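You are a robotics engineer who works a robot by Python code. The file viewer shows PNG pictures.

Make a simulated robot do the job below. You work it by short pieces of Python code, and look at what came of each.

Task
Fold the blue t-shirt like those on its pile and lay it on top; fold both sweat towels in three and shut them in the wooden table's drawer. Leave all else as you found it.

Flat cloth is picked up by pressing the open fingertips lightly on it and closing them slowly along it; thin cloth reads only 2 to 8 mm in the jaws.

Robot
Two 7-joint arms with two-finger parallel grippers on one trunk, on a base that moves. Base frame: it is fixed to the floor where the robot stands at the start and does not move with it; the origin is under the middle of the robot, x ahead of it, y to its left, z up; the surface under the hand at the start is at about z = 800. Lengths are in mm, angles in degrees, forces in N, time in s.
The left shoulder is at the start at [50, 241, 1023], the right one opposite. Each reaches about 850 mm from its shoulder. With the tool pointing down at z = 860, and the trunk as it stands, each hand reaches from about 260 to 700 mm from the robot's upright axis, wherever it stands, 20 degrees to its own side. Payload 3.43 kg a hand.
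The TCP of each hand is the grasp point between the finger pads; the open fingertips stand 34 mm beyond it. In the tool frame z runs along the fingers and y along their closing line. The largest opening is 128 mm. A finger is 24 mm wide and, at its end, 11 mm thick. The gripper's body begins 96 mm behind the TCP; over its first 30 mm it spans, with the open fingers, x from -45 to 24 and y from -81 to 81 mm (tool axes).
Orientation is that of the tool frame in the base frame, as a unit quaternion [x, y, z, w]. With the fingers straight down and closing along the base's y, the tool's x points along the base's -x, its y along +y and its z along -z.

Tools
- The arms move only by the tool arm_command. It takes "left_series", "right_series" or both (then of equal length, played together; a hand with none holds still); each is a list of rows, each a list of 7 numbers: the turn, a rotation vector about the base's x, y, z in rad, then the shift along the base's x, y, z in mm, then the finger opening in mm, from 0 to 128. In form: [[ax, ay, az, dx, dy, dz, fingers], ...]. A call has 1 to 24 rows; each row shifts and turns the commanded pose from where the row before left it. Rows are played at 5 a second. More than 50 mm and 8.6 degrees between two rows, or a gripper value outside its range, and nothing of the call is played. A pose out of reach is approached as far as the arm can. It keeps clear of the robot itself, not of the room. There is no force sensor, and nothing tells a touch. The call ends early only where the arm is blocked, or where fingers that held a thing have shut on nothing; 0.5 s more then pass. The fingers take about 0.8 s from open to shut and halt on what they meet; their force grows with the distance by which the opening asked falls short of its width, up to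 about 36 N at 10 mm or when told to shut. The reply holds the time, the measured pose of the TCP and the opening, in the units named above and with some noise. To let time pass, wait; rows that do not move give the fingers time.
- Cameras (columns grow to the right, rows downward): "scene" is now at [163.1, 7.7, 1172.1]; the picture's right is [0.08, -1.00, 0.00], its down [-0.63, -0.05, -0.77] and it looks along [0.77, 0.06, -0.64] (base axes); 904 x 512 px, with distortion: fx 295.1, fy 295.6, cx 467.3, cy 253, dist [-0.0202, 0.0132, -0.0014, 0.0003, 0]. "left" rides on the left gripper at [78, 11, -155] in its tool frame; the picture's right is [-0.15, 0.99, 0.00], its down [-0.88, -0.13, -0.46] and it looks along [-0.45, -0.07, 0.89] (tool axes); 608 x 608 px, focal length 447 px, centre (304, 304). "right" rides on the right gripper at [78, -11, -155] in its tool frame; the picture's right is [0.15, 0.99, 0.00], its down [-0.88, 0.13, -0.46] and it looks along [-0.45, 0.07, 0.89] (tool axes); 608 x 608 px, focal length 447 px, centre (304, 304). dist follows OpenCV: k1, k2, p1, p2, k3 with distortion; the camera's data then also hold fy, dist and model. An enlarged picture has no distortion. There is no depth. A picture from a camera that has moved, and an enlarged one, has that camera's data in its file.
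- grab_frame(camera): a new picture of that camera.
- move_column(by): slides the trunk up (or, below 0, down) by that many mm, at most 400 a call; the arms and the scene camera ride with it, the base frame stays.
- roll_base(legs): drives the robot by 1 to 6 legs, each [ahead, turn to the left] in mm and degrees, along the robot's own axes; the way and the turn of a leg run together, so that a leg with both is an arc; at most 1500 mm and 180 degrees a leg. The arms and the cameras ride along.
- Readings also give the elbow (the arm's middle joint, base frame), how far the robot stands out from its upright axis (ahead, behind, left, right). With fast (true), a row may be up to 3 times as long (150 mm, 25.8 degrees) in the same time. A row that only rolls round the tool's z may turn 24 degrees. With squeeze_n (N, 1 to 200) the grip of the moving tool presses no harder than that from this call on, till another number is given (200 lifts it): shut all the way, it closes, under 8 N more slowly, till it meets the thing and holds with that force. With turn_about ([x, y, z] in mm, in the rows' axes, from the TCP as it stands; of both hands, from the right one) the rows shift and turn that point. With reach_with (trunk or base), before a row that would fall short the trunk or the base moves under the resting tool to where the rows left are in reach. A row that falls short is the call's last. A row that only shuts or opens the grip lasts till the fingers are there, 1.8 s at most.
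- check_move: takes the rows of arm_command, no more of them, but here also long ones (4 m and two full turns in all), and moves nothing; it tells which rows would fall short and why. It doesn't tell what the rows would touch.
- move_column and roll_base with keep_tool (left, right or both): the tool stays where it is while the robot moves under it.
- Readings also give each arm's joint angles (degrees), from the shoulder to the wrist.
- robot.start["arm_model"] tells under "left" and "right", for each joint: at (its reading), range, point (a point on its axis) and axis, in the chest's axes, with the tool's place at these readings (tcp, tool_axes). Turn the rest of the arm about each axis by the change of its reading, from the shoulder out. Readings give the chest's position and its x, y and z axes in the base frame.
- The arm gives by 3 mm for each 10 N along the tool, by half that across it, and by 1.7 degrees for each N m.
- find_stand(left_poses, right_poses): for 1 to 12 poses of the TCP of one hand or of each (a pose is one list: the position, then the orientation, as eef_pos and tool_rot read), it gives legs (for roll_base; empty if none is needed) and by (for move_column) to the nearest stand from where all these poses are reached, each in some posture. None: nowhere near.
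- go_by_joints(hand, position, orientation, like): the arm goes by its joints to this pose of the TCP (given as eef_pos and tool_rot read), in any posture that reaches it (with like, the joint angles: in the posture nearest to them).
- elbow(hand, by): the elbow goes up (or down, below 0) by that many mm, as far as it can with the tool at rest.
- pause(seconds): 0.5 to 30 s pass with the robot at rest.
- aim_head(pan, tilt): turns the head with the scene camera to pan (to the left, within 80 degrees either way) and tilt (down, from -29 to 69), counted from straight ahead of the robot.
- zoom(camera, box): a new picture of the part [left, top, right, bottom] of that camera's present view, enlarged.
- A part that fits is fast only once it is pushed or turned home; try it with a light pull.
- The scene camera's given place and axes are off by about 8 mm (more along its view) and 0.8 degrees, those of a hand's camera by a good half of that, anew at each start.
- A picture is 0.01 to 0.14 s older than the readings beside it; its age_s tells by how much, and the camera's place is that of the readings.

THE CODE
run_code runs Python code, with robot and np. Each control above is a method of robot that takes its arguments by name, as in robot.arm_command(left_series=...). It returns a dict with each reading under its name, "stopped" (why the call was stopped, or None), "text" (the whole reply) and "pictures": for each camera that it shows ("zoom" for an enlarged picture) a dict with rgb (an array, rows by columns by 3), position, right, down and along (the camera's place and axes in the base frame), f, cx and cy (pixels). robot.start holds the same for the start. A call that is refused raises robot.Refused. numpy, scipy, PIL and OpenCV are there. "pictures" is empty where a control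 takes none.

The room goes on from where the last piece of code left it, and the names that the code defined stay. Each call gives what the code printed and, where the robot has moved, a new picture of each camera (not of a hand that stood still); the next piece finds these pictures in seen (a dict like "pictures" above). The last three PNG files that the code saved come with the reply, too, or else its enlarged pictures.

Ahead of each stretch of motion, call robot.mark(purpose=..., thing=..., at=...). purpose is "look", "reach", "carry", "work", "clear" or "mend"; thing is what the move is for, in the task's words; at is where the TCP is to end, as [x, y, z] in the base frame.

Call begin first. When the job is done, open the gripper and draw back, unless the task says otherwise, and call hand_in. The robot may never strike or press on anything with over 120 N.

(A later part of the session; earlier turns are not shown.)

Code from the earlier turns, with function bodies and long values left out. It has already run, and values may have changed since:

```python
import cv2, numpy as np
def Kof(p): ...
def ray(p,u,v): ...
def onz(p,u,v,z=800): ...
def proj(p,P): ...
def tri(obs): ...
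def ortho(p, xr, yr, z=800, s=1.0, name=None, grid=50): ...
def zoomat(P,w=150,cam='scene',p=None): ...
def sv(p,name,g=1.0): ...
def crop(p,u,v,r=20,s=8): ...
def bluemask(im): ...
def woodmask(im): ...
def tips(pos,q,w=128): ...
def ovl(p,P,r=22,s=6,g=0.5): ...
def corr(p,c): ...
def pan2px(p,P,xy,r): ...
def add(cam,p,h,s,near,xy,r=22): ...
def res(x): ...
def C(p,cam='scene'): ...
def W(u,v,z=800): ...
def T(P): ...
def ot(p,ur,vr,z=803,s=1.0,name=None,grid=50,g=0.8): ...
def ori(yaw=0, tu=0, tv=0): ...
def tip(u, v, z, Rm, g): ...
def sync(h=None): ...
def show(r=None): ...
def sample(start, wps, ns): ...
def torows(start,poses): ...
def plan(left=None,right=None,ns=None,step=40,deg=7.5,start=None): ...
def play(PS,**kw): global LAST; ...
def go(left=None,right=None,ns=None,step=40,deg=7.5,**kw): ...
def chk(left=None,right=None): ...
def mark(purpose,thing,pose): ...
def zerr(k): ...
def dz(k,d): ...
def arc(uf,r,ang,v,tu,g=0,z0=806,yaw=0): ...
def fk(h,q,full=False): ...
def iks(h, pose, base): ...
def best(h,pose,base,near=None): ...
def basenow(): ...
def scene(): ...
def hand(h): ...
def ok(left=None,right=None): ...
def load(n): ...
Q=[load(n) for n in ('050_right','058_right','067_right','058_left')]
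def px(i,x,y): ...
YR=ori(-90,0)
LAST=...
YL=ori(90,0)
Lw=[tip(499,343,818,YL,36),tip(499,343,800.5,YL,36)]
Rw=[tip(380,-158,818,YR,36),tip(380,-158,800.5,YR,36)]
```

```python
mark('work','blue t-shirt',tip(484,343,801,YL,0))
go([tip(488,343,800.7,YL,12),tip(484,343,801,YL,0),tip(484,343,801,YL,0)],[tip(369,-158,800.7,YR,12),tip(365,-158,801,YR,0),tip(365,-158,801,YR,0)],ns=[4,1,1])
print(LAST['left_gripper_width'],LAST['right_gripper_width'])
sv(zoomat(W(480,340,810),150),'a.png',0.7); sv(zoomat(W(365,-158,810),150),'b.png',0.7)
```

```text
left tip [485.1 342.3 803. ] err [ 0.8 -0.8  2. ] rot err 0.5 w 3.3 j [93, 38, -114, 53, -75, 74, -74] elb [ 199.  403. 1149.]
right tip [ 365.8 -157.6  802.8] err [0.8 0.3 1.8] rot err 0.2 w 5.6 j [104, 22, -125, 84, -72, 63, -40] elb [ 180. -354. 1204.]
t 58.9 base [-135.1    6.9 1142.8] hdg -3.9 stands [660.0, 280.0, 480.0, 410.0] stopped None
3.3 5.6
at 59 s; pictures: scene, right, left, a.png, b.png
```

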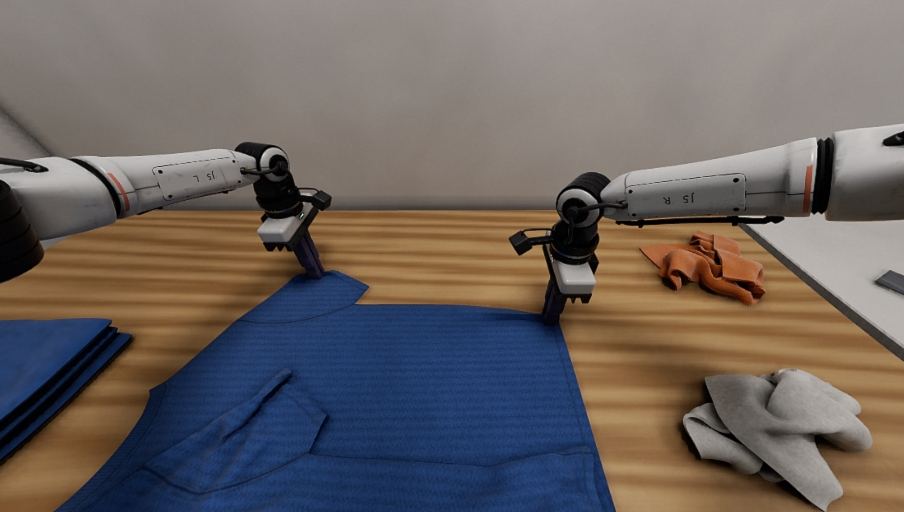

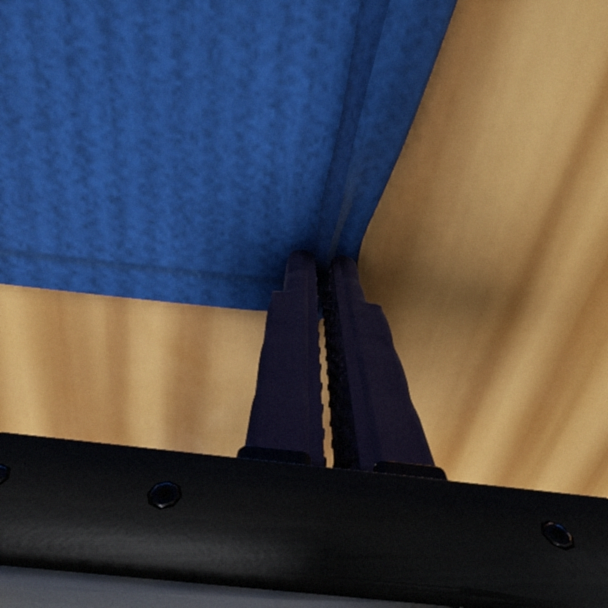

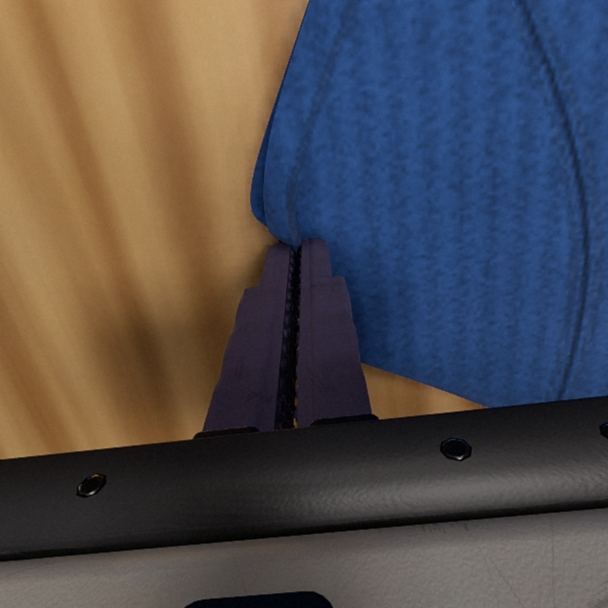

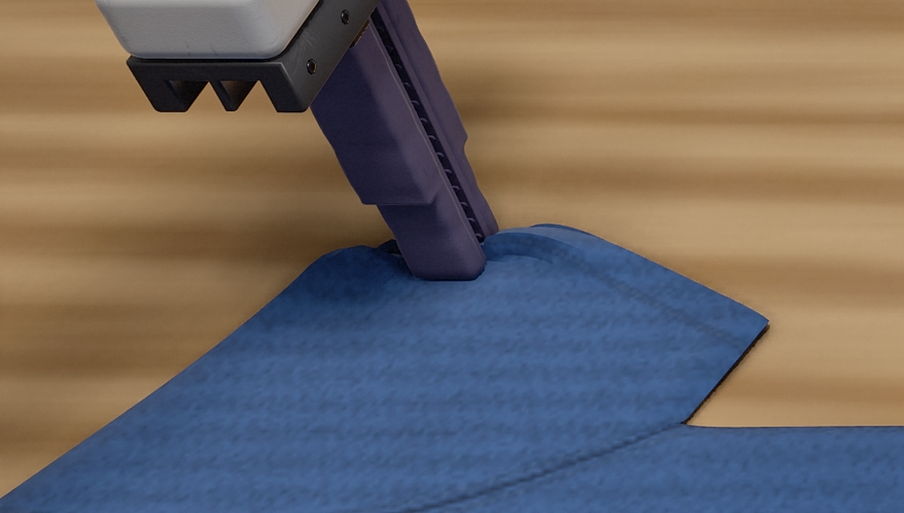

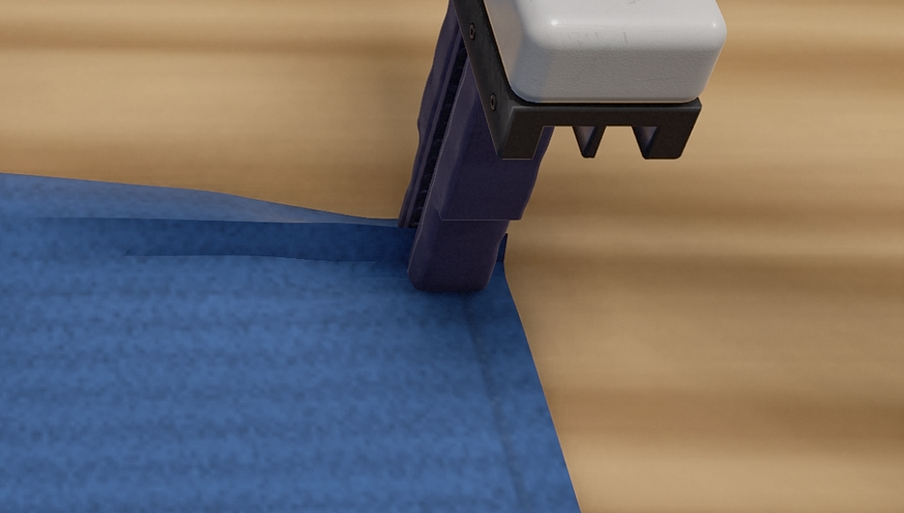

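```python
def oL(t): return ori(90,t)
def oR(t): return ori(-90,t)
Lw=[tip(455,343,862,oL(7),0),tip(380,344,940,oL(20),0),tip(295,345,985,oL(33),0)]
Rw=[tip(354,-158,826,oR(7),0),tip(326,-159,855,oR(20),0),tip(294,-160,872,oR(33),0)]
b=(-320,10,1143,0)
print(best('left',Lw[-1],b),best('right',Rw[-1],b)); print(best('left',tip(105,345,820,oL(52),0),b),best('right',tip(228,-160,820,oR(52),0),b))
if ok(Lw,Rw):
    mark('work','blue t-shirt',Lw[-1])
    if go(Lw,Rw,ns=[3,4,4]):
        LAST=robot.roll_base(legs=[[-185,4]],keep_tool='both'); show()
        p=scene(); ot(p,(-50,600),(-300,700),804,1.0,'a.png')
```

```text
(46, [104, 60, -96, 97, -103, 69, -50], [-102, 510, 1182], 434) (43, [92, 38, -101, 99, -121, 66, -20], [-15, -408, 1150], 425)
(-6, [-37, 94, -9, 140, 170, 51, 11], [-242, 561, 1147], 244) (1, [107, 27, -144, 121, -163, 65, 41], [4, -362, 1209], 333)
left tip [295.3 345.  985.2] err [0.2 0.1 0.2] rot err 0.2 w 3.3 j [125, 96, -106, 140, -102, 82, -42] elb [ -54.  555. 1131.]
right tip [ 293.8 -159.8  871.7] err [-0.2  0.2 -0.3] rot err 0.1 w 5.3 j [116, 36, -127, 136, -127, 66, 17] elb [ 127. -421. 1245.]
t 61.7 base [-134.1    6.9 1142.7] hdg -3.9 stands [450.0, 280.0, 620.0, 480.0] stopped None
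left tip [290.2 346.3 985.4] err [-4.9  1.3  0.4] rot err 0.2 w 3.3 j [117, 58, -113, 98, -98, 62, -48] elb [-111.  509. 1216.]
right tip [ 290.1 -158.5  872.1] err [-3.9  1.5  0.1] rot err 0.1 w 5.3 j [112, 32, -128, 100, -111, 50, -11] elb [ -16. -376. 1233.]
t 66.4 base [-323.5   13.7 1142.5] hdg 0.2 stands [630.0, 280.0, 560.0, 460.0] stopped None
at 67 s; pictures: scene, right, left, a.png
```

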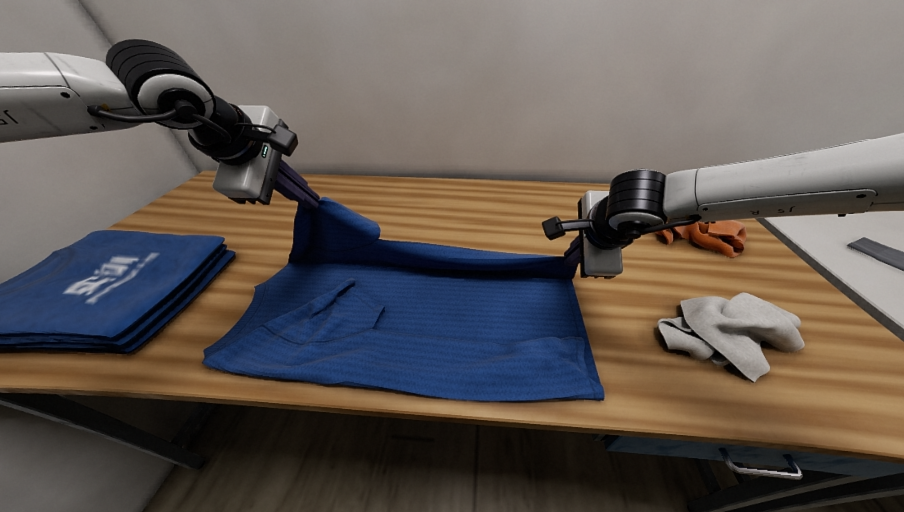

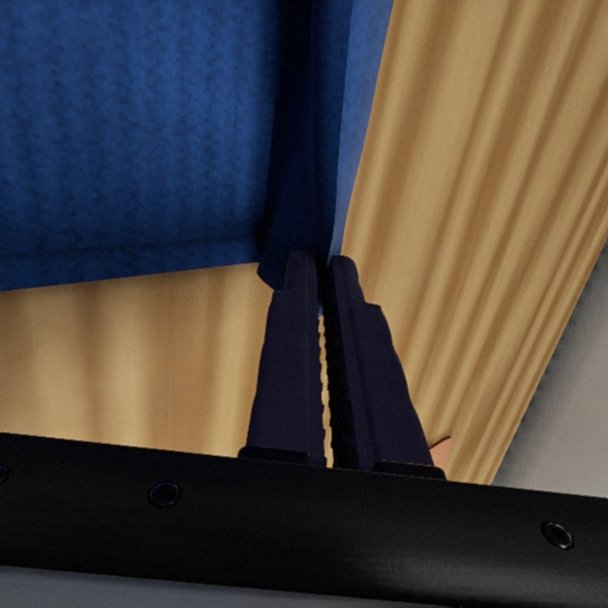

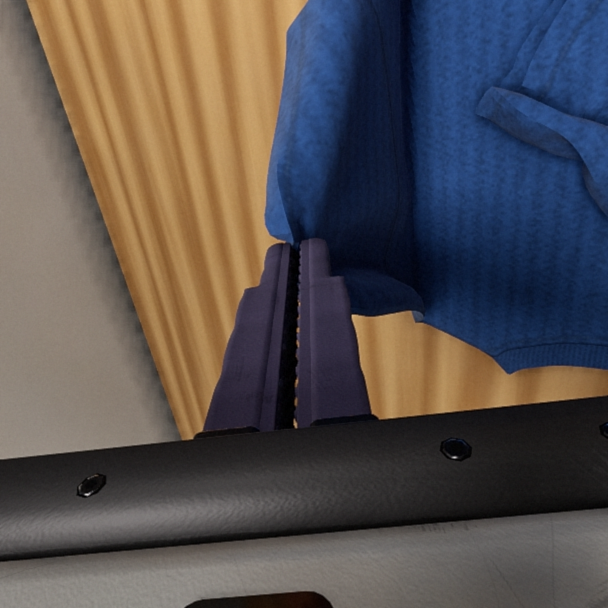

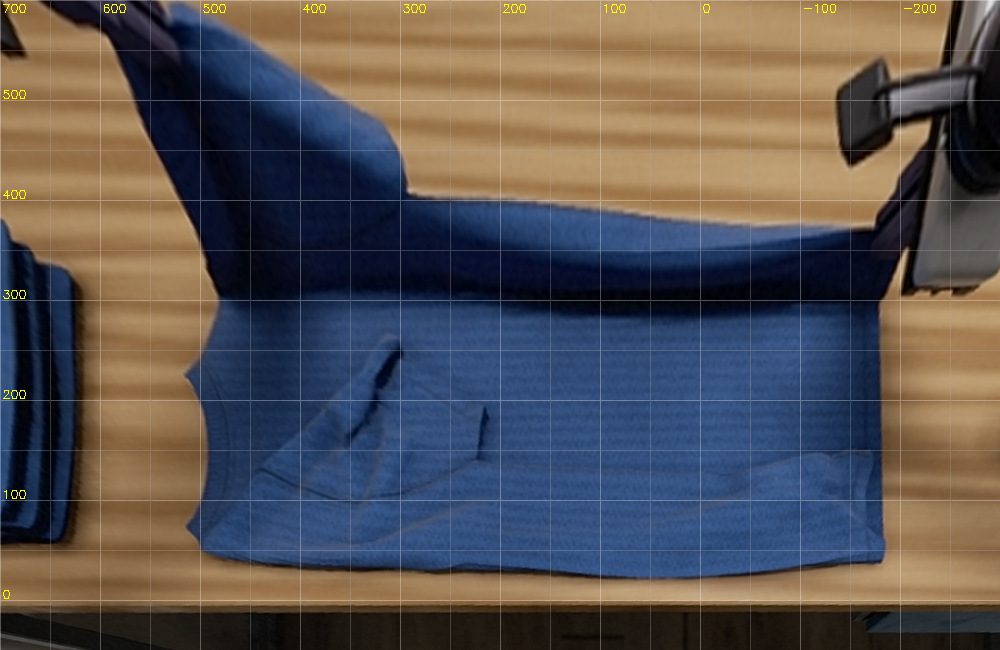

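```python
sync()
b=basenow()
for t in (30,35,40,45,50): print(t,best('left',tip(110,348,820,oL(t),0),b)[:2],best('right',tip(230,-162,820,oR(t),0),b)[:2])
Lw=[tip(220,347,955,oL(36),0),tip(160,348,895,oL(38),0),tip(128,349,845,oL(38),0)]
Rw=[tip(270,-161,865,oR(39),0),tip(252,-163,850,oR(44),0),tip(242,-164,833,oR(47),0)]
if ok(Lw,Rw):
    mark('work','blue t-shirt',Lw[-1])
    go(Lw,Rw,ns=[3,3,3])
    p=scene(); ot(p,(-50,600),(-300,700),808,1.0,'a.png')
    sv(zoomat(W(240,-70,810),200),'b.png',0.7); sv(zoomat(W(200,320,810),240),'c.png',0.7)
```

```text
30 (11, [-3, 52, -1, 133, -139, 87, -57]) (34, [94, 42, -111, 110, -125, 63, -9])
35 (8, [-10, 59, -1, 136, -142, 76, -50]) (30, [95, 42, -116, 113, -134, 62, -1])
40 (6, [-18, 67, -1, 138, -149, 65, -41]) (21, [99, 40, -124, 117, -143, 60, 9])
45 (4, [-27, 74, -1, 139, -160, 56, -29]) (12, [104, 36, -134, 119, -152, 60, 23])
50 (-9, [-34, 76, 0, 139, -173, 51, -19]) (4, [107, 30, -143, 120, -160, 62, 37])
left tip [127.7 349.1 845. ] err [-0.2  0.1  0.1] rot err 0.2 w 3.3 j [103, 85, -123, 136, -140, 55, -23] elb [-233.  563. 1141.]
right tip [ 242.1 -163.3  832.6] err [ 0.1  0.6 -0.4] rot err 0.3 w 5.3 j [100, 39, -128, 118, -153, 62, 17] elb [ -24. -411. 1174.]
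t 68.9 base [-323.4   13.7 1142.5] hdg 0.2 stands [580.0, 280.0, 610.0, 500.0] stopped None
at 69 s; pictures: scene, right, left, a.png, b.png, c.png
```

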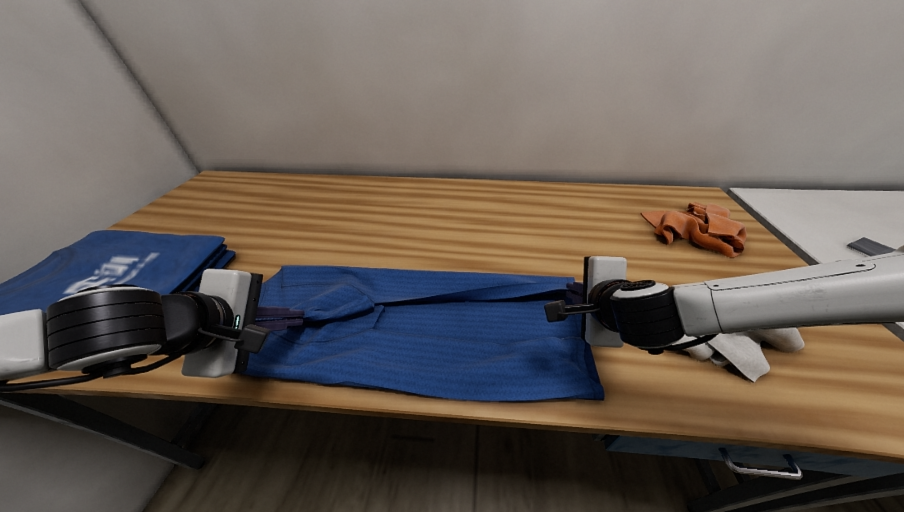

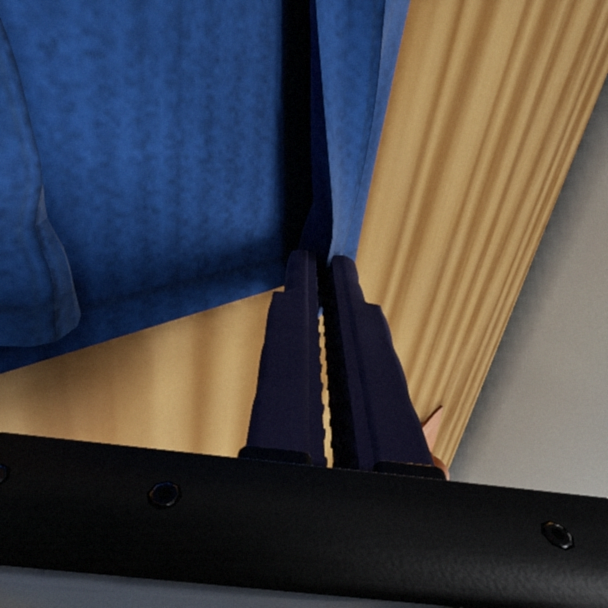

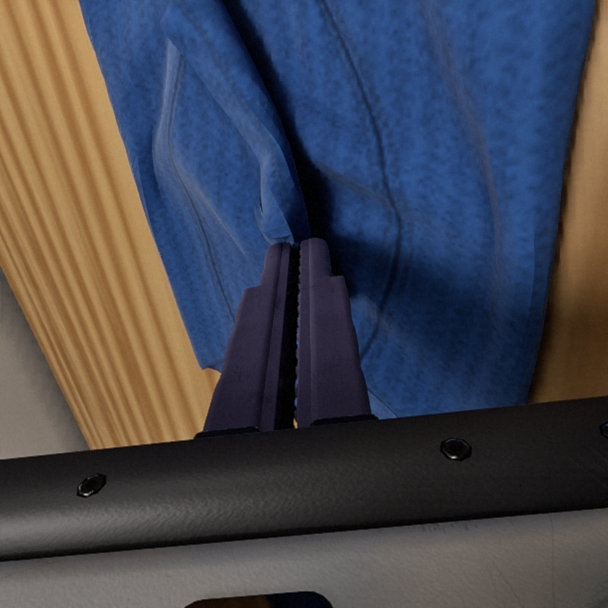

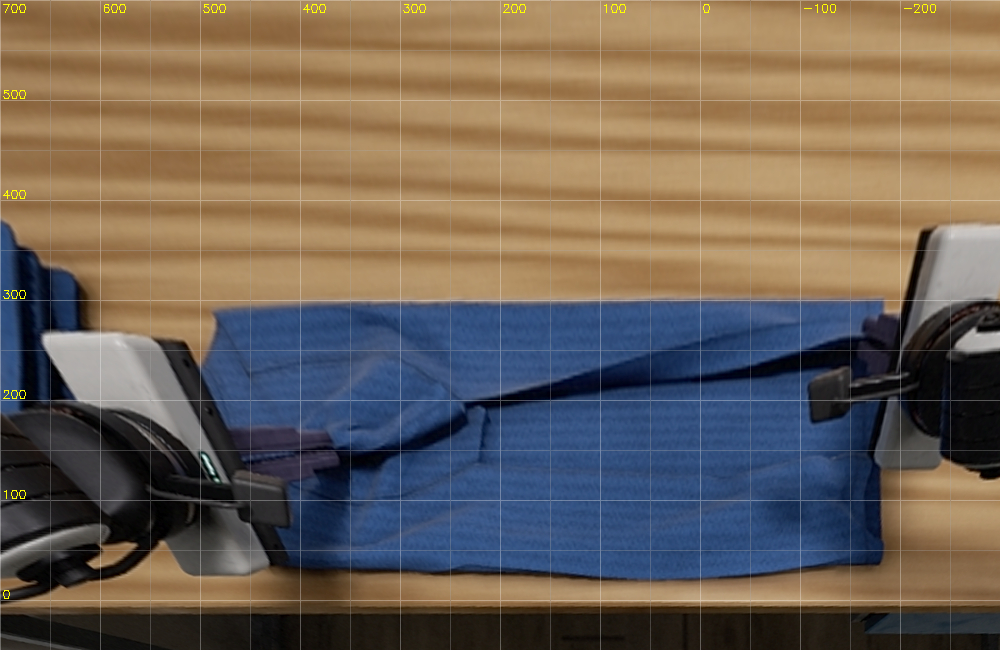

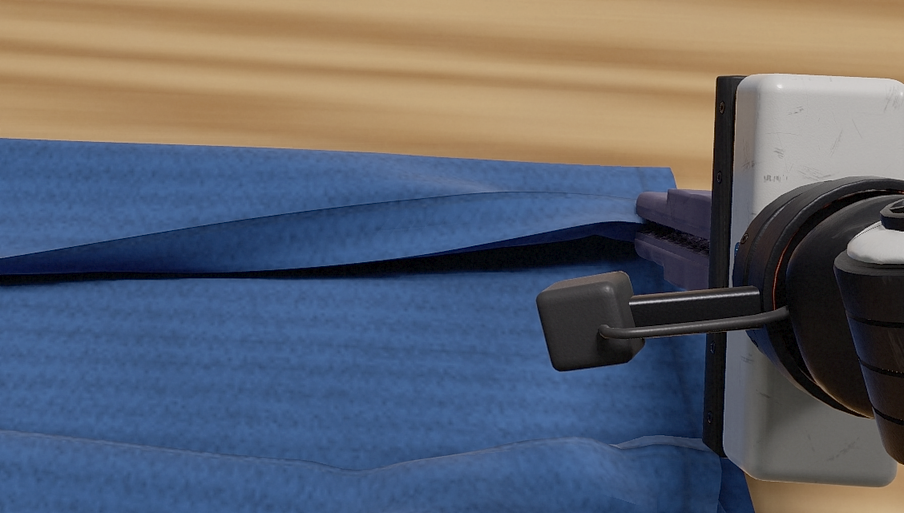

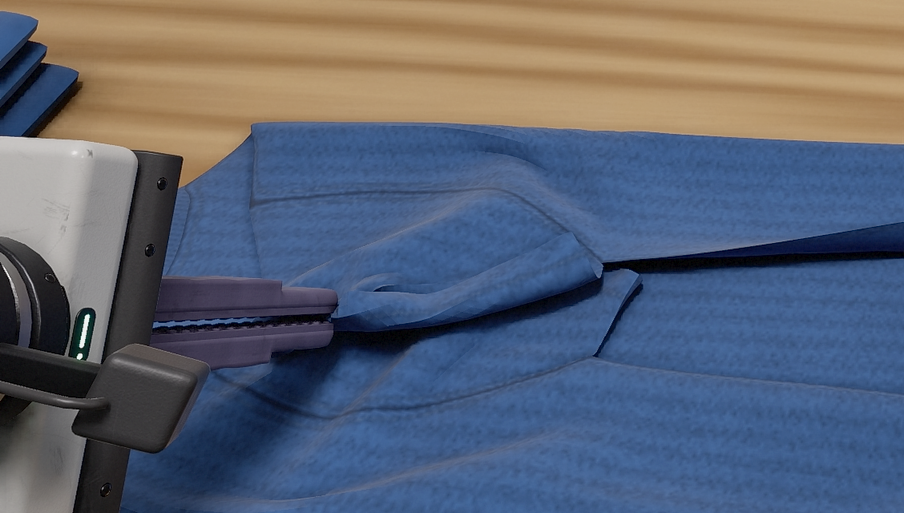

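```python
Lw=[tip(112,349,830,oL(38),0),tip(110,349,832,oL(38),26),tip(85,349,862,oL(32),30),tip(95,345,920,ori(80,15),40)]
Rw=[tip(224,-164,823,oR(48),0),tip(222,-164,826,oR(48),26),tip(192,-164,852,oR(42),30),tip(185,-175,905,ori(-70,20),40)]
if ok(Lw,Rw):
    mark('work','blue t-shirt',Lw[0]); go(Lw[:1],Rw[:1],ns=[2])
    mark('clear','blue t-shirt',Lw[-1]); go(Lw[1:],Rw[1:],ns=[2,3,3])
    p=scene(); ot(p,(-50,600),(-300,700),808,1.0,'a.png')
    sv(zoomat(W(200,-90,810),200),'b.png',0.7); sv(zoomat(W(170,320,810),240),'c.png',0.7)
```

```text
left tip [112.  348.6 829.9] err [ 0.1 -0.4  0. ] rot err 0.2 w 3.3 j [100, 87, -125, 137, -146, 54, -20] elb [-242.  564. 1137.]
right tip [ 223.5 -163.6  823.3] err [-0.5  0.2  0.3] rot err 0.4 w 5.3 j [98, 40, -128, 122, -158, 65, 20] elb [ -26. -416. 1163.]
t 70.2 base [-323.4   13.6 1142.5] hdg 0.2 stands [560.0, 280.0, 610.0, 500.0] stopped None
left tip [ 95.2 345.3 920. ] err [ 0.1  0.2 -0. ] rot err 0.3 w 40.9 j [114, 77, -108, 126, -94, 81, -52] elb [-192.  553. 1172.]
right tip [ 185.2 -174.5  904.8] err [ 0.1  0.5 -0.2] rot err 0.3 w 40.3 j [117, 42, -120, 113, -96, 65, -39] elb [ -54. -423. 1243.]
t 72.8 base [-323.5   13.6 1142.8] hdg 0.2 stands [540.0, 280.0, 600.0, 510.0] stopped None
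at 73 s; pictures: scene, right, left, a.png, b.png, c.png
```

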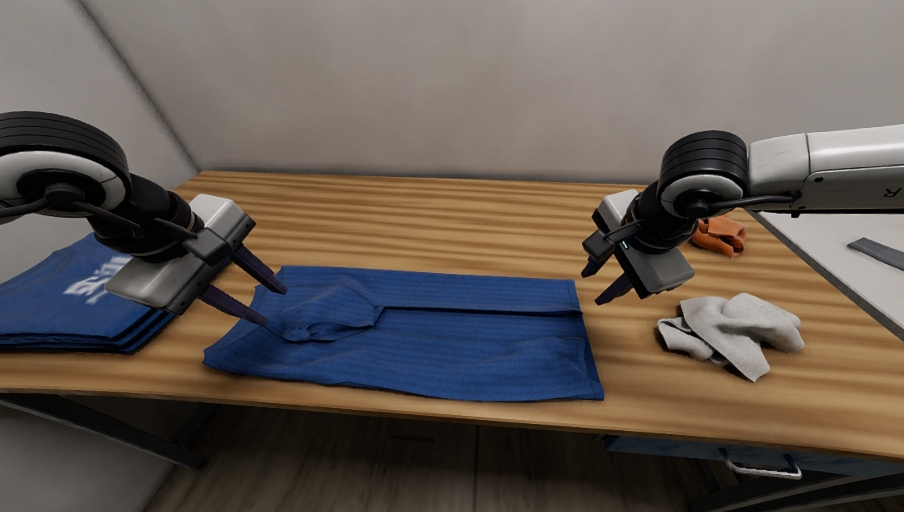

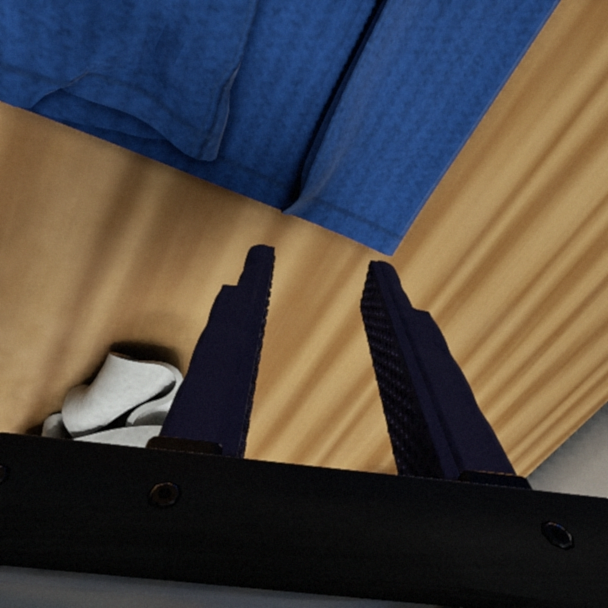

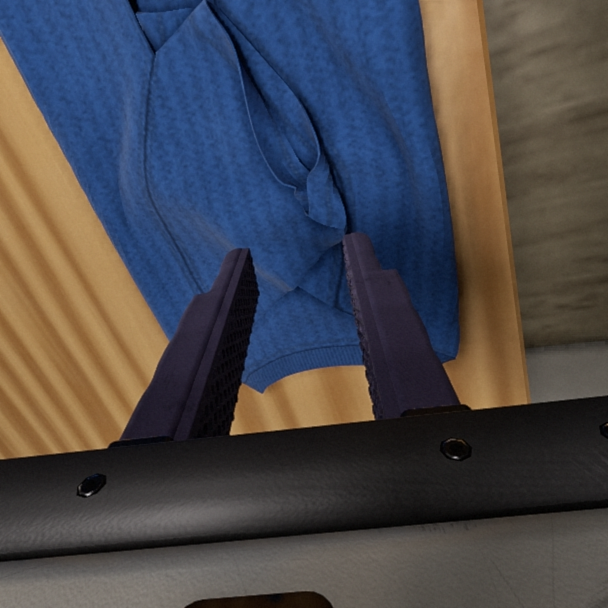

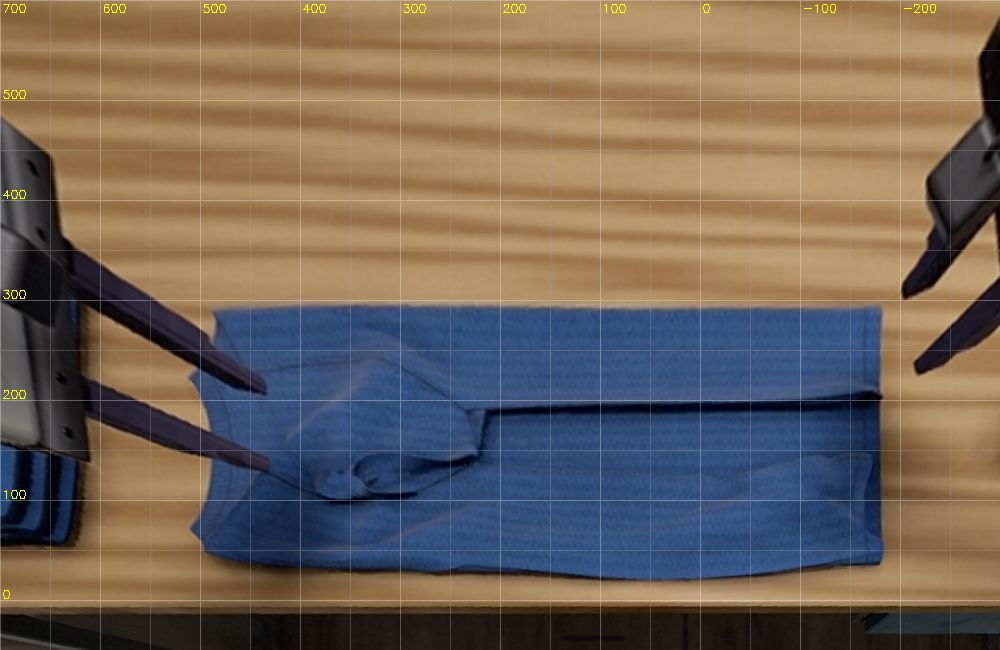

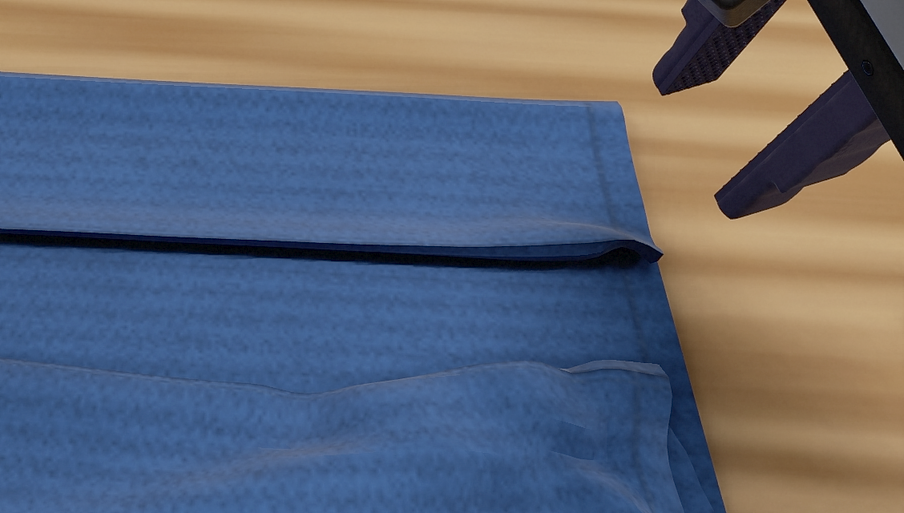

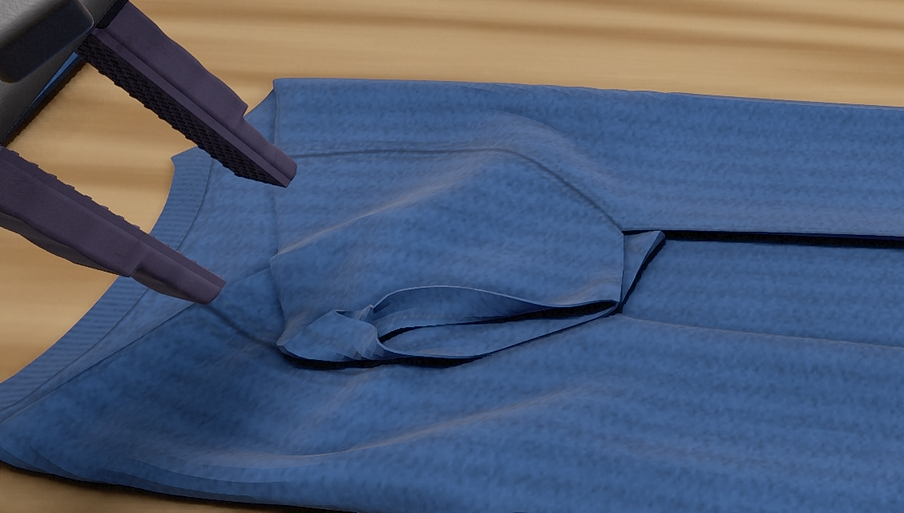

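```python
def arcend(b,d,t):
    h0=np.radians(b[3]); tr=np.radians(t)
    if abs(t)<1e-6: return (b[0]+d*np.cos(h0),b[1]+d*np.sin(h0),b[2],b[3])
    r=d/tr; return (b[0]+r*(np.sin(h0+tr)-np.sin(h0)),b[1]-r*(np.cos(h0+tr)-np.cos(h0)),b[2],b[3]+t)
b0=basenow()
path=[(-150,801,0),(-95,880,-3),(0,990,-8),(148,1065,-15),(290,1010,-20),(380,910,-20),(420,835,-20)]
for b in (b0,arcend(b0,170,50),arcend(b0,190,60),arcend(b0,200,45)):
    print(np.round(b))
    for v,z,t in (path[:3] if b is b0 else path[2:]):
        print('  ',v,best('left',tip(78,v,z,ori(0,0,t),0),b),best('right',tip(252,v,z,ori(180,0,t),0),b))
```

```text
[-323.   14. 1143.    0.]
   -150 (5, [79, -18, -91, 63, -100, 87, -99], [10, 142, 1088], 542) (39, [90, 23, -105, 65, -83, 76, 42], [21, -330, 1139], 535)
   -95 (19, [91, -4, -90, 82, -89, 88, -95], [34, 217, 1147], 487) (33, [103, 12, -114, 61, -71, 80, 45], [28, -275, 1203], 545)
   0 (39, [120, 16, -103, 98, -60, 74, -104], [-9, 324, 1289], 430) (12, [104, -11, -97, 31, -80, 102, 41], [19, -147, 1215], 599)
[-174.   84. 1143.   50.]
   0 (-10, [147, -33, -90, 83, -30, 62, -128], [-98, 262, 1352], 485) (-117, [-58, -140, -89, 140, 53, 78, -47], [38, 248, 1276], 249)
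   148 (18, [131, -5, -91, 93, -38, 73, -136], [-141, 423, 1344], 449) (14, [152, 47, -132, 112, -49, 101, 99], [283, -81, 1334], 374)
   290 (28, [103, 13, -82, 96, -60, 87, -144], [-175, 537, 1213], 436) (18, [130, 20, -129, 84, -47, 96, 95], [265, 88, 1324], 480)
   380 (16, [78, 19, -71, 92, -82, 98, -156], [-201, 555, 1088], 451) (21, [110, 7, -126, 61, -54, 93, 92], [248, 181, 1238], 547)
   420 (6, [117, 6, -141, 86, -25, 53, 166], [-162, 507, 1269], 472) (21, [96, -2, -124, 41, -60, 93, 87], [218, 223, 1164], 586)
[-167.  105. 1143.   60.]
   0 (-16, [174, -39, -90, 78, 1, 60, -151], [-158, 185, 1371], 500) (-132, [-40, -155, -89, 146, 39, 60, -48], [63, 246, 1365], 217)
   148 (8, [138, -15, -91, 87, -30, 71, -146], [-167, 389, 1362], 469) (2, [164, 67, -134, 124, -50, 113, 111], [335, -66, 1270], 322)
   290 (23, [103, 0, -82, 90, -60, 88, -148], [-185, 520, 1216], 460) (17, [136, 40, -129, 101, -52, 98, 107], [321, 93, 1311], 417)
   380 (13, [76, 4, -69, 85, -87, 102, -159], [-203, 532, 1075], 476) (23, [114, 28, -124, 84, -60, 92, 105], [312, 190, 1247], 481)
   420 (9, [116, -7, -138, 79, -21, 56, 163], [-167, 488, 1262], 497) (26, [101, 21, -121, 71, -66, 89, 102], [297, 233, 1190], 521)
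[-144.   89. 1143.   45.]
   0 (-5, [149, -28, -90, 91, -30, 58, -121], [-68, 276, 1369], 455) (1, [169, 86, -139, 142, -62, 112, 103], [297, -248, 1174], 236)
   148 (25, [132, 2, -89, 104, -39, 71, -128], [-110, 451, 1351], 409) (18, [150, 40, -127, 112, -45, 97, 100], [290, -79, 1352], 373)
   290 (33, [107, 23, -86, 109, -57, 82, -139], [-157, 566, 1230], 388) (20, [130, 13, -126, 83, -44, 95, 96], [271, 90, 1330], 483)
   380 (21, [81, 32, -75, 106, -77, 92, -151], [-192, 590, 1105], 400) (21, [110, -1, -124, 58, -52, 94, 93], [253, 181, 1237], 552)
   420 (11, [65, 33, -68, 100, -90, 95, -161], [-211, 578, 1037], 422) (14, [89, -9, -104, 37, -79, 101, 90], [230, 216, 1133], 592)
at 73 s; pictures: none, as the robot has not moved
```

```python
path=[(-150,801,0),(-95,880,-3),(0,990,-6),(148,1065,-12),(290,1010,-15),(380,910,-15),(420,835,-15)]
def marg(b,pp):
    m=[]
    for v,z,t in pp:
        for h,po in (('left',tip(78,v,z,ori(0,0,t),0)),('right',tip(252,v,z,ori(180,0,t),0))):
            r=best(h,po,b); m.append(min(r[0],(606-r[3])))
    return min(m)
out=[]
for d1 in (60,90,120,150):
  for t1 in (-10,0,10,20):
    b1=arcend(b0,d1,t1); m1=marg(b1,path[:4])
    if m1<5: continue
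    for d2 in (0,40,80,120):
      for t2 in (30,40,50):
        b2=arcend(b1,d2,t2)
        if b2[0]>-175: continue
        out.append((min(m1,marg(b2,path[3:])),m1,d1,t1,d2,t2,np.round(b2).tolist()))
out.sort(reverse=True)
for o in out[:8]: print(o)
```

```text
at 73 s; pictures: none, as the robot has not moved
```

```python
for d1,t1 in ((60,0),(100,0),(100,10),(130,0),(130,10)):
    b=arcend(b0,d1,t1); print(np.round(b))
    for v,z,t in path[:4]:
        print('  ',v,best('left',tip(78,v,z,ori(0,0,t),0),b),best('right',tip(252,v,z,ori(180,0,t),0),b))
```

```text
[-263.   14. 1143.    0.]
   -150 (7, [77, -16, -91, 76, -103, 90, -88], [70, 151, 1075], 505) (40, [93, 31, -107, 85, -86, 75, 53], [63, -370, 1150], 476)
   -95 (20, [91, -3, -90, 94, -89, 87, -83], [94, 219, 1148], 445) (35, [106, 20, -112, 82, -74, 79, 57], [76, -316, 1215], 487)
   0 (35, [117, 17, -95, 109, -65, 79, -91], [56, 327, 1278], 388) (23, [116, 0, -111, 62, -61, 90, 56], [69, -210, 1272], 543)
   148 (26, [127, 49, -95, 118, -54, 87, -110], [-39, 476, 1274], 350) (-99, None, None, 661)
[-223.   14. 1143.    0.]
   -150 (7, [74, -16, -90, 83, -106, 93, -81], [106, 149, 1061], 483) (39, [91, 36, -105, 96, -90, 76, 60], [90, -393, 1144], 438)
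   -95 (19, [91, -4, -89, 101, -90, 87, -76], [134, 215, 1147], 420) (36, [106, 24, -110, 93, -77, 79, 65], [109, -337, 1215], 449)
   0 (28, [108, 17, -84, 116, -71, 87, -80], [112, 326, 1239], 359) (27, [120, 4, -111, 75, -59, 87, 63], [101, -230, 1290], 509)
   148 (19, [114, 50, -76, 125, -56, 95, -99], [17, 483, 1234], 318) (-99, None, None, 633)
[-224.   23. 1143.   10.]
   -150 (-6, [72, -29, -90, 72, -107, 93, -90], [58, 150, 1062], 518) (37, [92, 53, -106, 107, -93, 76, 64], [108, -403, 1145], 395)
   -95 (7, [91, -16, -89, 91, -90, 88, -84], [89, 220, 1147], 458) (34, [107, 41, -110, 105, -81, 81, 71], [135, -352, 1207], 404)
   0 (28, [115, 5, -90, 106, -65, 79, -91], [57, 328, 1276], 398) (30, [124, 19, -116, 89, -59, 85, 69], [130, -243, 1305], 464)
   148 (28, [123, 38, -89, 116, -53, 85, -109], [-36, 478, 1283], 355) (6, [118, -17, -104, 36, -62, 109, 62], [103, -51, 1274], 592)
[-193.   14. 1143.    0.]
   -150 (6, [73, -17, -90, 88, -107, 94, -76], [133, 145, 1056], 468) (39, [92, 39, -105, 104, -92, 76, 65], [112, -405, 1146], 408)
   -95 (18, [91, -5, -89, 105, -90, 88, -70], [163, 208, 1146], 403) (37, [107, 27, -110, 100, -78, 78, 70], [133, -348, 1221], 421)
   0 (24, [104, 15, -78, 120, -72, 91, -72], [150, 317, 1219], 338) (29, [122, 6, -111, 83, -58, 85, 68], [124, -241, 1301], 484)
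   148 (14, [104, 49, -61, 130, -55, 100, -90], [63, 478, 1205], 295) (-99, None, None, 613)
[-194.   25. 1143.   10.]
   -150 (-6, [69, -29, -90, 77, -110, 95, -86], [82, 150, 1049], 503) (30, [101, 54, -117, 114, -92, 71, 69], [131, -407, 1170], 365)
   -95 (6, [93, -17, -91, 95, -88, 85, -79], [118, 217, 1157], 441) (32, [111, 43, -115, 112, -80, 78, 75], [156, -357, 1222], 375)
   0 (28, [119, 5, -91, 111, -63, 76, -86], [79, 327, 1293], 378) (31, [127, 20, -116, 96, -58, 83, 74], [153, -250, 1313], 439)
   148 (22, [112, 38, -74, 122, -57, 93, -99], [13, 485, 1245], 331) (10, [123, -13, -107, 49, -55, 105, 68], [132, -70, 1298], 571)
at 73 s; pictures: none, as the robot has not moved
```

```python
path=[(-150,801,0),(-95,875,0),(0,950,0),(120,995,0),(260,975,-8),(370,905,-15),(420,835,-15)]
out=[]
for d1 in (70,100,130):
  for t1 in (-6,-3,0):
    b1=arcend(b0,d1,t1); m1=marg(b1,path[:4])
    if m1<3: continue
    for d2 in (0,40,80,110):
      for t2 in (35,45,55):
        b2=arcend(b1,d2,t2)
        if b2[0]>-150: continue
        out.append((min(m1,marg(b2,path[3:])),m1,d1,t1,d2,t2,np.round(b2).tolist()))
out.sort(reverse=True)
for o in out[:8]: print(o)
```

```text
(6, 7, 100, 0, 80, 55, [-155.0, 50.0, 1143.0, 55.0])
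(6, 6, 130, 0, 40, 55, [-159.0, 32.0, 1143.0, 55.0])
(5, 6, 100, -3, 80, 55, [-154.0, 43.0, 1143.0, 52.0])
(4, 7, 100, 0, 40, 55, [-189.0, 32.0, 1143.0, 55.0])
(4, 7, 70, 0, 110, 55, [-160.0, 63.0, 1143.0, 55.0])
(2, 9, 130, -3, 40, 55, [-159.0, 27.0, 1143.0, 52.0])
(2, 7, 70, 0, 80, 55, [-185.0, 50.0, 1143.0, 55.0])
(1, 7, 70, 0, 110, 45, [-155.0, 55.0, 1143.0, 45.0])
at 73 s; pictures: none, as the robot has not moved
```

```python
def hipok(b,c=35):
    h=np.radians(b[3]); return b[0]<=-(170*abs(np.sin(h))+65*abs(np.cos(h)))-c
import time; t0=time.time()
def marg(b,pp,lo=3):
    mm=99
    for v,z,t in pp:
        for h,po in (('left',tip(78,v,z,ori(0,0,t),0)),('right',tip(252,v,z,ori(180,0,t),0))):
            r=best(h,po,b); mm=min(mm,r[0],(606-r[3]))
            if mm<lo: return mm
    return mm
out=[]
for bu in (-200,-240,-280):
 for bv in (60,110,160,210):
  for hd in (-35,-25,-15,-5):
    b1=(bu,bv,1143,hd)
    if not hipok(b1): continue
    m1=marg(b1,[path[0],path[3],path[1],path[2]])
    if m1<3: continue
    for d2 in (-40,0,40,80):
      for h2 in (25,35,45):
        b2=arcend(b1,d2,h2-hd)
        if not hipok(b2): continue
        out.append((min(m1,marg(b2,[path[6],path[3],path[4],path[5]])),m1,b1,d2,h2-hd,np.round(b2).tolist()))
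out.sort(reverse=True)
for o in out[:10]: print(o)
print(time.time()-t0)
```

```text
(-1, 5, (-200, 160, 1143, -25), 0, 60, [-200.0, 160.0, 1143.0, 35.0])
(-2, 4, (-240, 110, 1143, -15), 40, 60, [-203.0, 120.0, 1143.0, 45.0])
(-2, 4, (-240, 60, 1143, -5), 40, 50, [-204.0, 73.0, 1143.0, 45.0])
(-3, 5, (-200, 160, 1143, -25), -40, 60, [-238.0, 157.0, 1143.0, 35.0])
(-3, 4, (-200, 110, 1143, -15), -40, 60, [-237.0, 100.0, 1143.0, 45.0])
(-3, 4, (-240, 110, 1143, -15), 40, 50, [-202.0, 117.0, 1143.0, 35.0])
(-5, 4, (-240, 110, 1143, -15), 0, 60, [-240.0, 110.0, 1143.0, 45.0])
(-6, 5, (-200, 160, 1143, -25), 0, 50, [-200.0, 160.0, 1143.0, 25.0])
(-11, 5, (-200, 160, 1143, -25), -40, 70, [-237.0, 153.0, 1143.0, 45.0])
(-99, 5, (-200, 160, 1143, -25), -40, 50, [-239.0, 160.0, 1143.0, 25.0])
0.2887699604034424
at 73 s; pictures: none, as the robot has not moved
```

```python
def marg(b,pp,lo=3):
    mm=99
    for v,z,t,t2 in pp:
        for h,po in (('left',tip(78,v,z,ori(0,0,t),0)),('right',tip(252,v,z,ori(180,0,t2),0))):
            r=best(h,po,b); mm=min(mm,r[0],(606-r[3]))
            if mm<lo: return mm
    return mm
out=[]
for vt,tt in ((190,15),(220,20),(250,25),(220,28)):
 p1=[(-150,801,0,0),(vt,990,0,tt),(0,955,0,5)]; p2=[(420,835,-15,-8),(vt,990,0,tt),(350,920,-10,0)]
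 for d1 in (50,75,100):
  for t1 in (-3,0,3):
    b1=arcend(b0,d1,t1); m1=marg(b1,p1)
    if m1<3: continue
    for d2 in (0,25,50,75):
      for t2 in (40,50,60):
        b2=arcend(b1,d2,t2)
        if not hipok(b2,30): continue
        out.append((min(m1,marg(b2,p2)),m1,marg(b2,p2),vt,tt,d1,t1,d2,t2,np.round(b2).tolist()))
out.sort(reverse=True)
for o in out[:10]: print(o)
```

```text
(6, 10, 6, 220, 28, 75, -3, 25, 60, [-227.0, 23.0, 1143.0, 57.0])
(6, 9, 6, 220, 28, 100, -3, 0, 60, [-223.0, 11.0, 1143.0, 57.0])
(6, 7, 6, 250, 25, 100, 0, 0, 60, [-223.0, 14.0, 1143.0, 60.0])
(6, 7, 6, 220, 28, 100, 0, 0, 60, [-223.0, 14.0, 1143.0, 60.0])
(6, 7, 6, 220, 28, 75, 0, 50, 50, [-205.0, 34.0, 1143.0, 50.0])
(6, 7, 6, 220, 20, 100, 0, 0, 60, [-223.0, 14.0, 1143.0, 60.0])
(6, 7, 6, 220, 20, 75, 0, 50, 50, [-205.0, 34.0, 1143.0, 50.0])
(6, 7, 6, 190, 15, 75, 0, 50, 50, [-205.0, 34.0, 1143.0, 50.0])
(6, 6, 6, 190, 15, 100, -3, 0, 60, [-223.0, 11.0, 1143.0, 57.0])
(5, 10, 5, 220, 28, 75, -3, 0, 60, [-248.0, 12.0, 1143.0, 57.0])
at 73 s; pictures: none, as the robot has not moved
```

```python
mark('reach','blue t-shirt',tip(78,-150,803,ori(0),44))
LAST=robot.roll_base(legs=[[75,0]]); sync(); show()
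Lw=[tip(130,120,915,ori(45,6),44),tip(82,-110,870,ori(6,0),44),tip(78,-148,835,ori(0),44)]
Rw=[tip(258,-185,900,ori(-125,8),44),tip(253,-158,865,ori(-172,0),44),tip(252,-150,835,ori(-180),44)]
if ok(Lw,Rw):
    go(Lw,Rw,ns=[6,6,2])
    sv(np.hstack([ot(hand('left'),(-20,200),(-230,-50),808,2.5),ot(hand('right'),(140,360),(-230,-50),808,2.5)]),'a.png')
```

```text
left tip [170.4 345.2 919.5] err [0. 0. 0.] rot err 0.0 w 40.9 j [114, 77, -108, 126, -94, 81, -52] elb [-117.  554. 1172.]
right tip [ 259.9 -175.1  904.5] err [0. 0. 0.] rot err 0.0 w 40.3 j [117, 42, -120, 113, -95, 65, -40] elb [  21. -423. 1243.]
t 74.1 base [-248.4   13.9 1142.8] hdg 0.1 stands [540.0, 280.0, 600.0, 510.0] stopped None
left tip [  77.7 -148.7  835.2] err [-0.1 -0.8  0.2] rot err 0.3 w 43.9 j [94, -17, -101, 80, -83, 79, -84] elb [  91.  145. 1163.]
right tip [ 252.  -150.1  835.3] err [ 0.1 -0.1  0.3] rot err 0.1 w 43.2 j [107, 29, -122, 90, -74, 67, 54] elb [  72. -363. 1216.]
t 78.0 base [-248.6   13.9 1143.7] hdg 0.1 stands [600.0, 280.0, 300.0, 450.0] stopped None
at 78 s; pictures: scene, right, left, a.png
```

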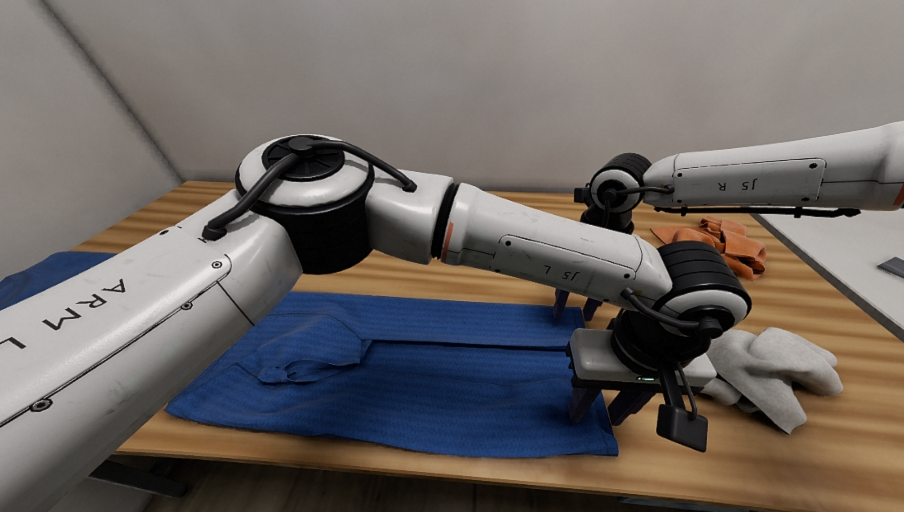

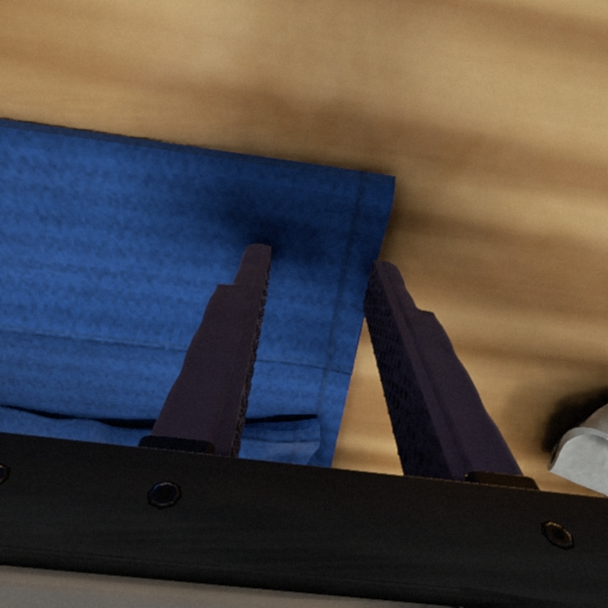

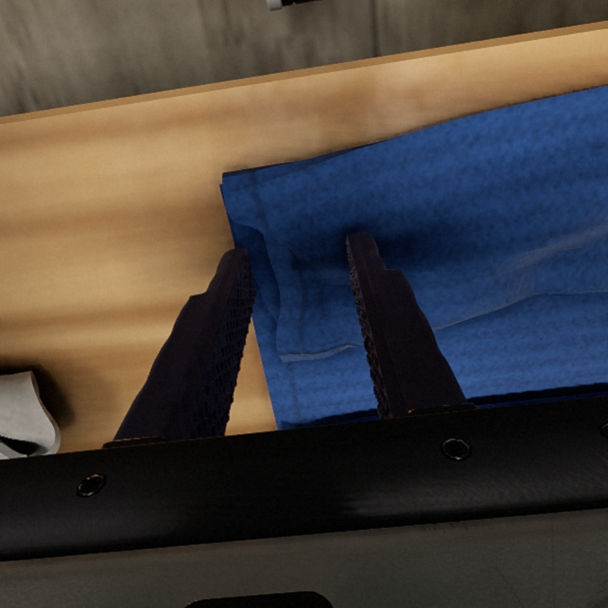

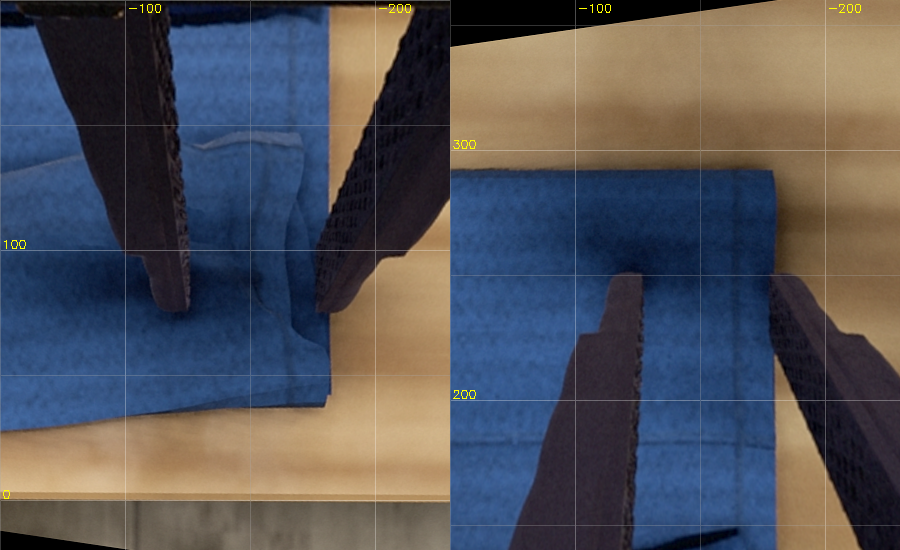

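```python
NL=ori(0); NR=ori(-180)
mark('reach','blue t-shirt',tip(76,-147,803,NL,46))
go([tip(76,-147,803,NL,46)],[tip(252,-149,803,NR,46)],ns=[3])
mark('work','blue t-shirt',tip(76,-129,803,NL,0))
go([tip(76,-132,803,NL,14),tip(76,-128,803.5,NL,0),tip(76,-128,803.5,NL,0)],[tip(252,-134,803,NR,14),tip(252,-130,803.5,NR,0),tip(252,-130,803.5,NR,0)],ns=[5,1,1])
```

```text
left tip [  76.3 -147.5  804.8] err [ 0.4 -0.5  1.8] rot err 0.1 w 42.9 j [92, -18, -104, 80, -86, 76, -83] elb [  91.  144. 1147.]
right tip [ 252.  -148.9  805.1] err [0.  0.2 2.1] rot err 0.2 w 46.2 j [104, 28, -123, 89, -76, 64, 54] elb [  78. -358. 1200.]
t 79.4 base [-249.2   14.1 1143.7] hdg 0.1 stands [600.0, 280.0, 300.0, 450.0] stopped None
left tip [  76.3 -128.8  804.9] err [ 0.2 -0.7  1.4] rot err 0.3 w 5.9 j [92, -14, -105, 85, -86, 75, -82] elb [  98.  162. 1150.]
right tip [ 252.6 -129.2  805.6] err [0.5 0.8 2.1] rot err 0.2 w 7.9 j [103, 26, -122, 88, -76, 65, 56] elb [  84. -345. 1199.]
t 81.3 base [-249.    14.  1143.7] hdg 0.1 stands [600.0, 280.0, 300.0, 430.0] stopped None
at 81 s; pictures: scene, right, left
```

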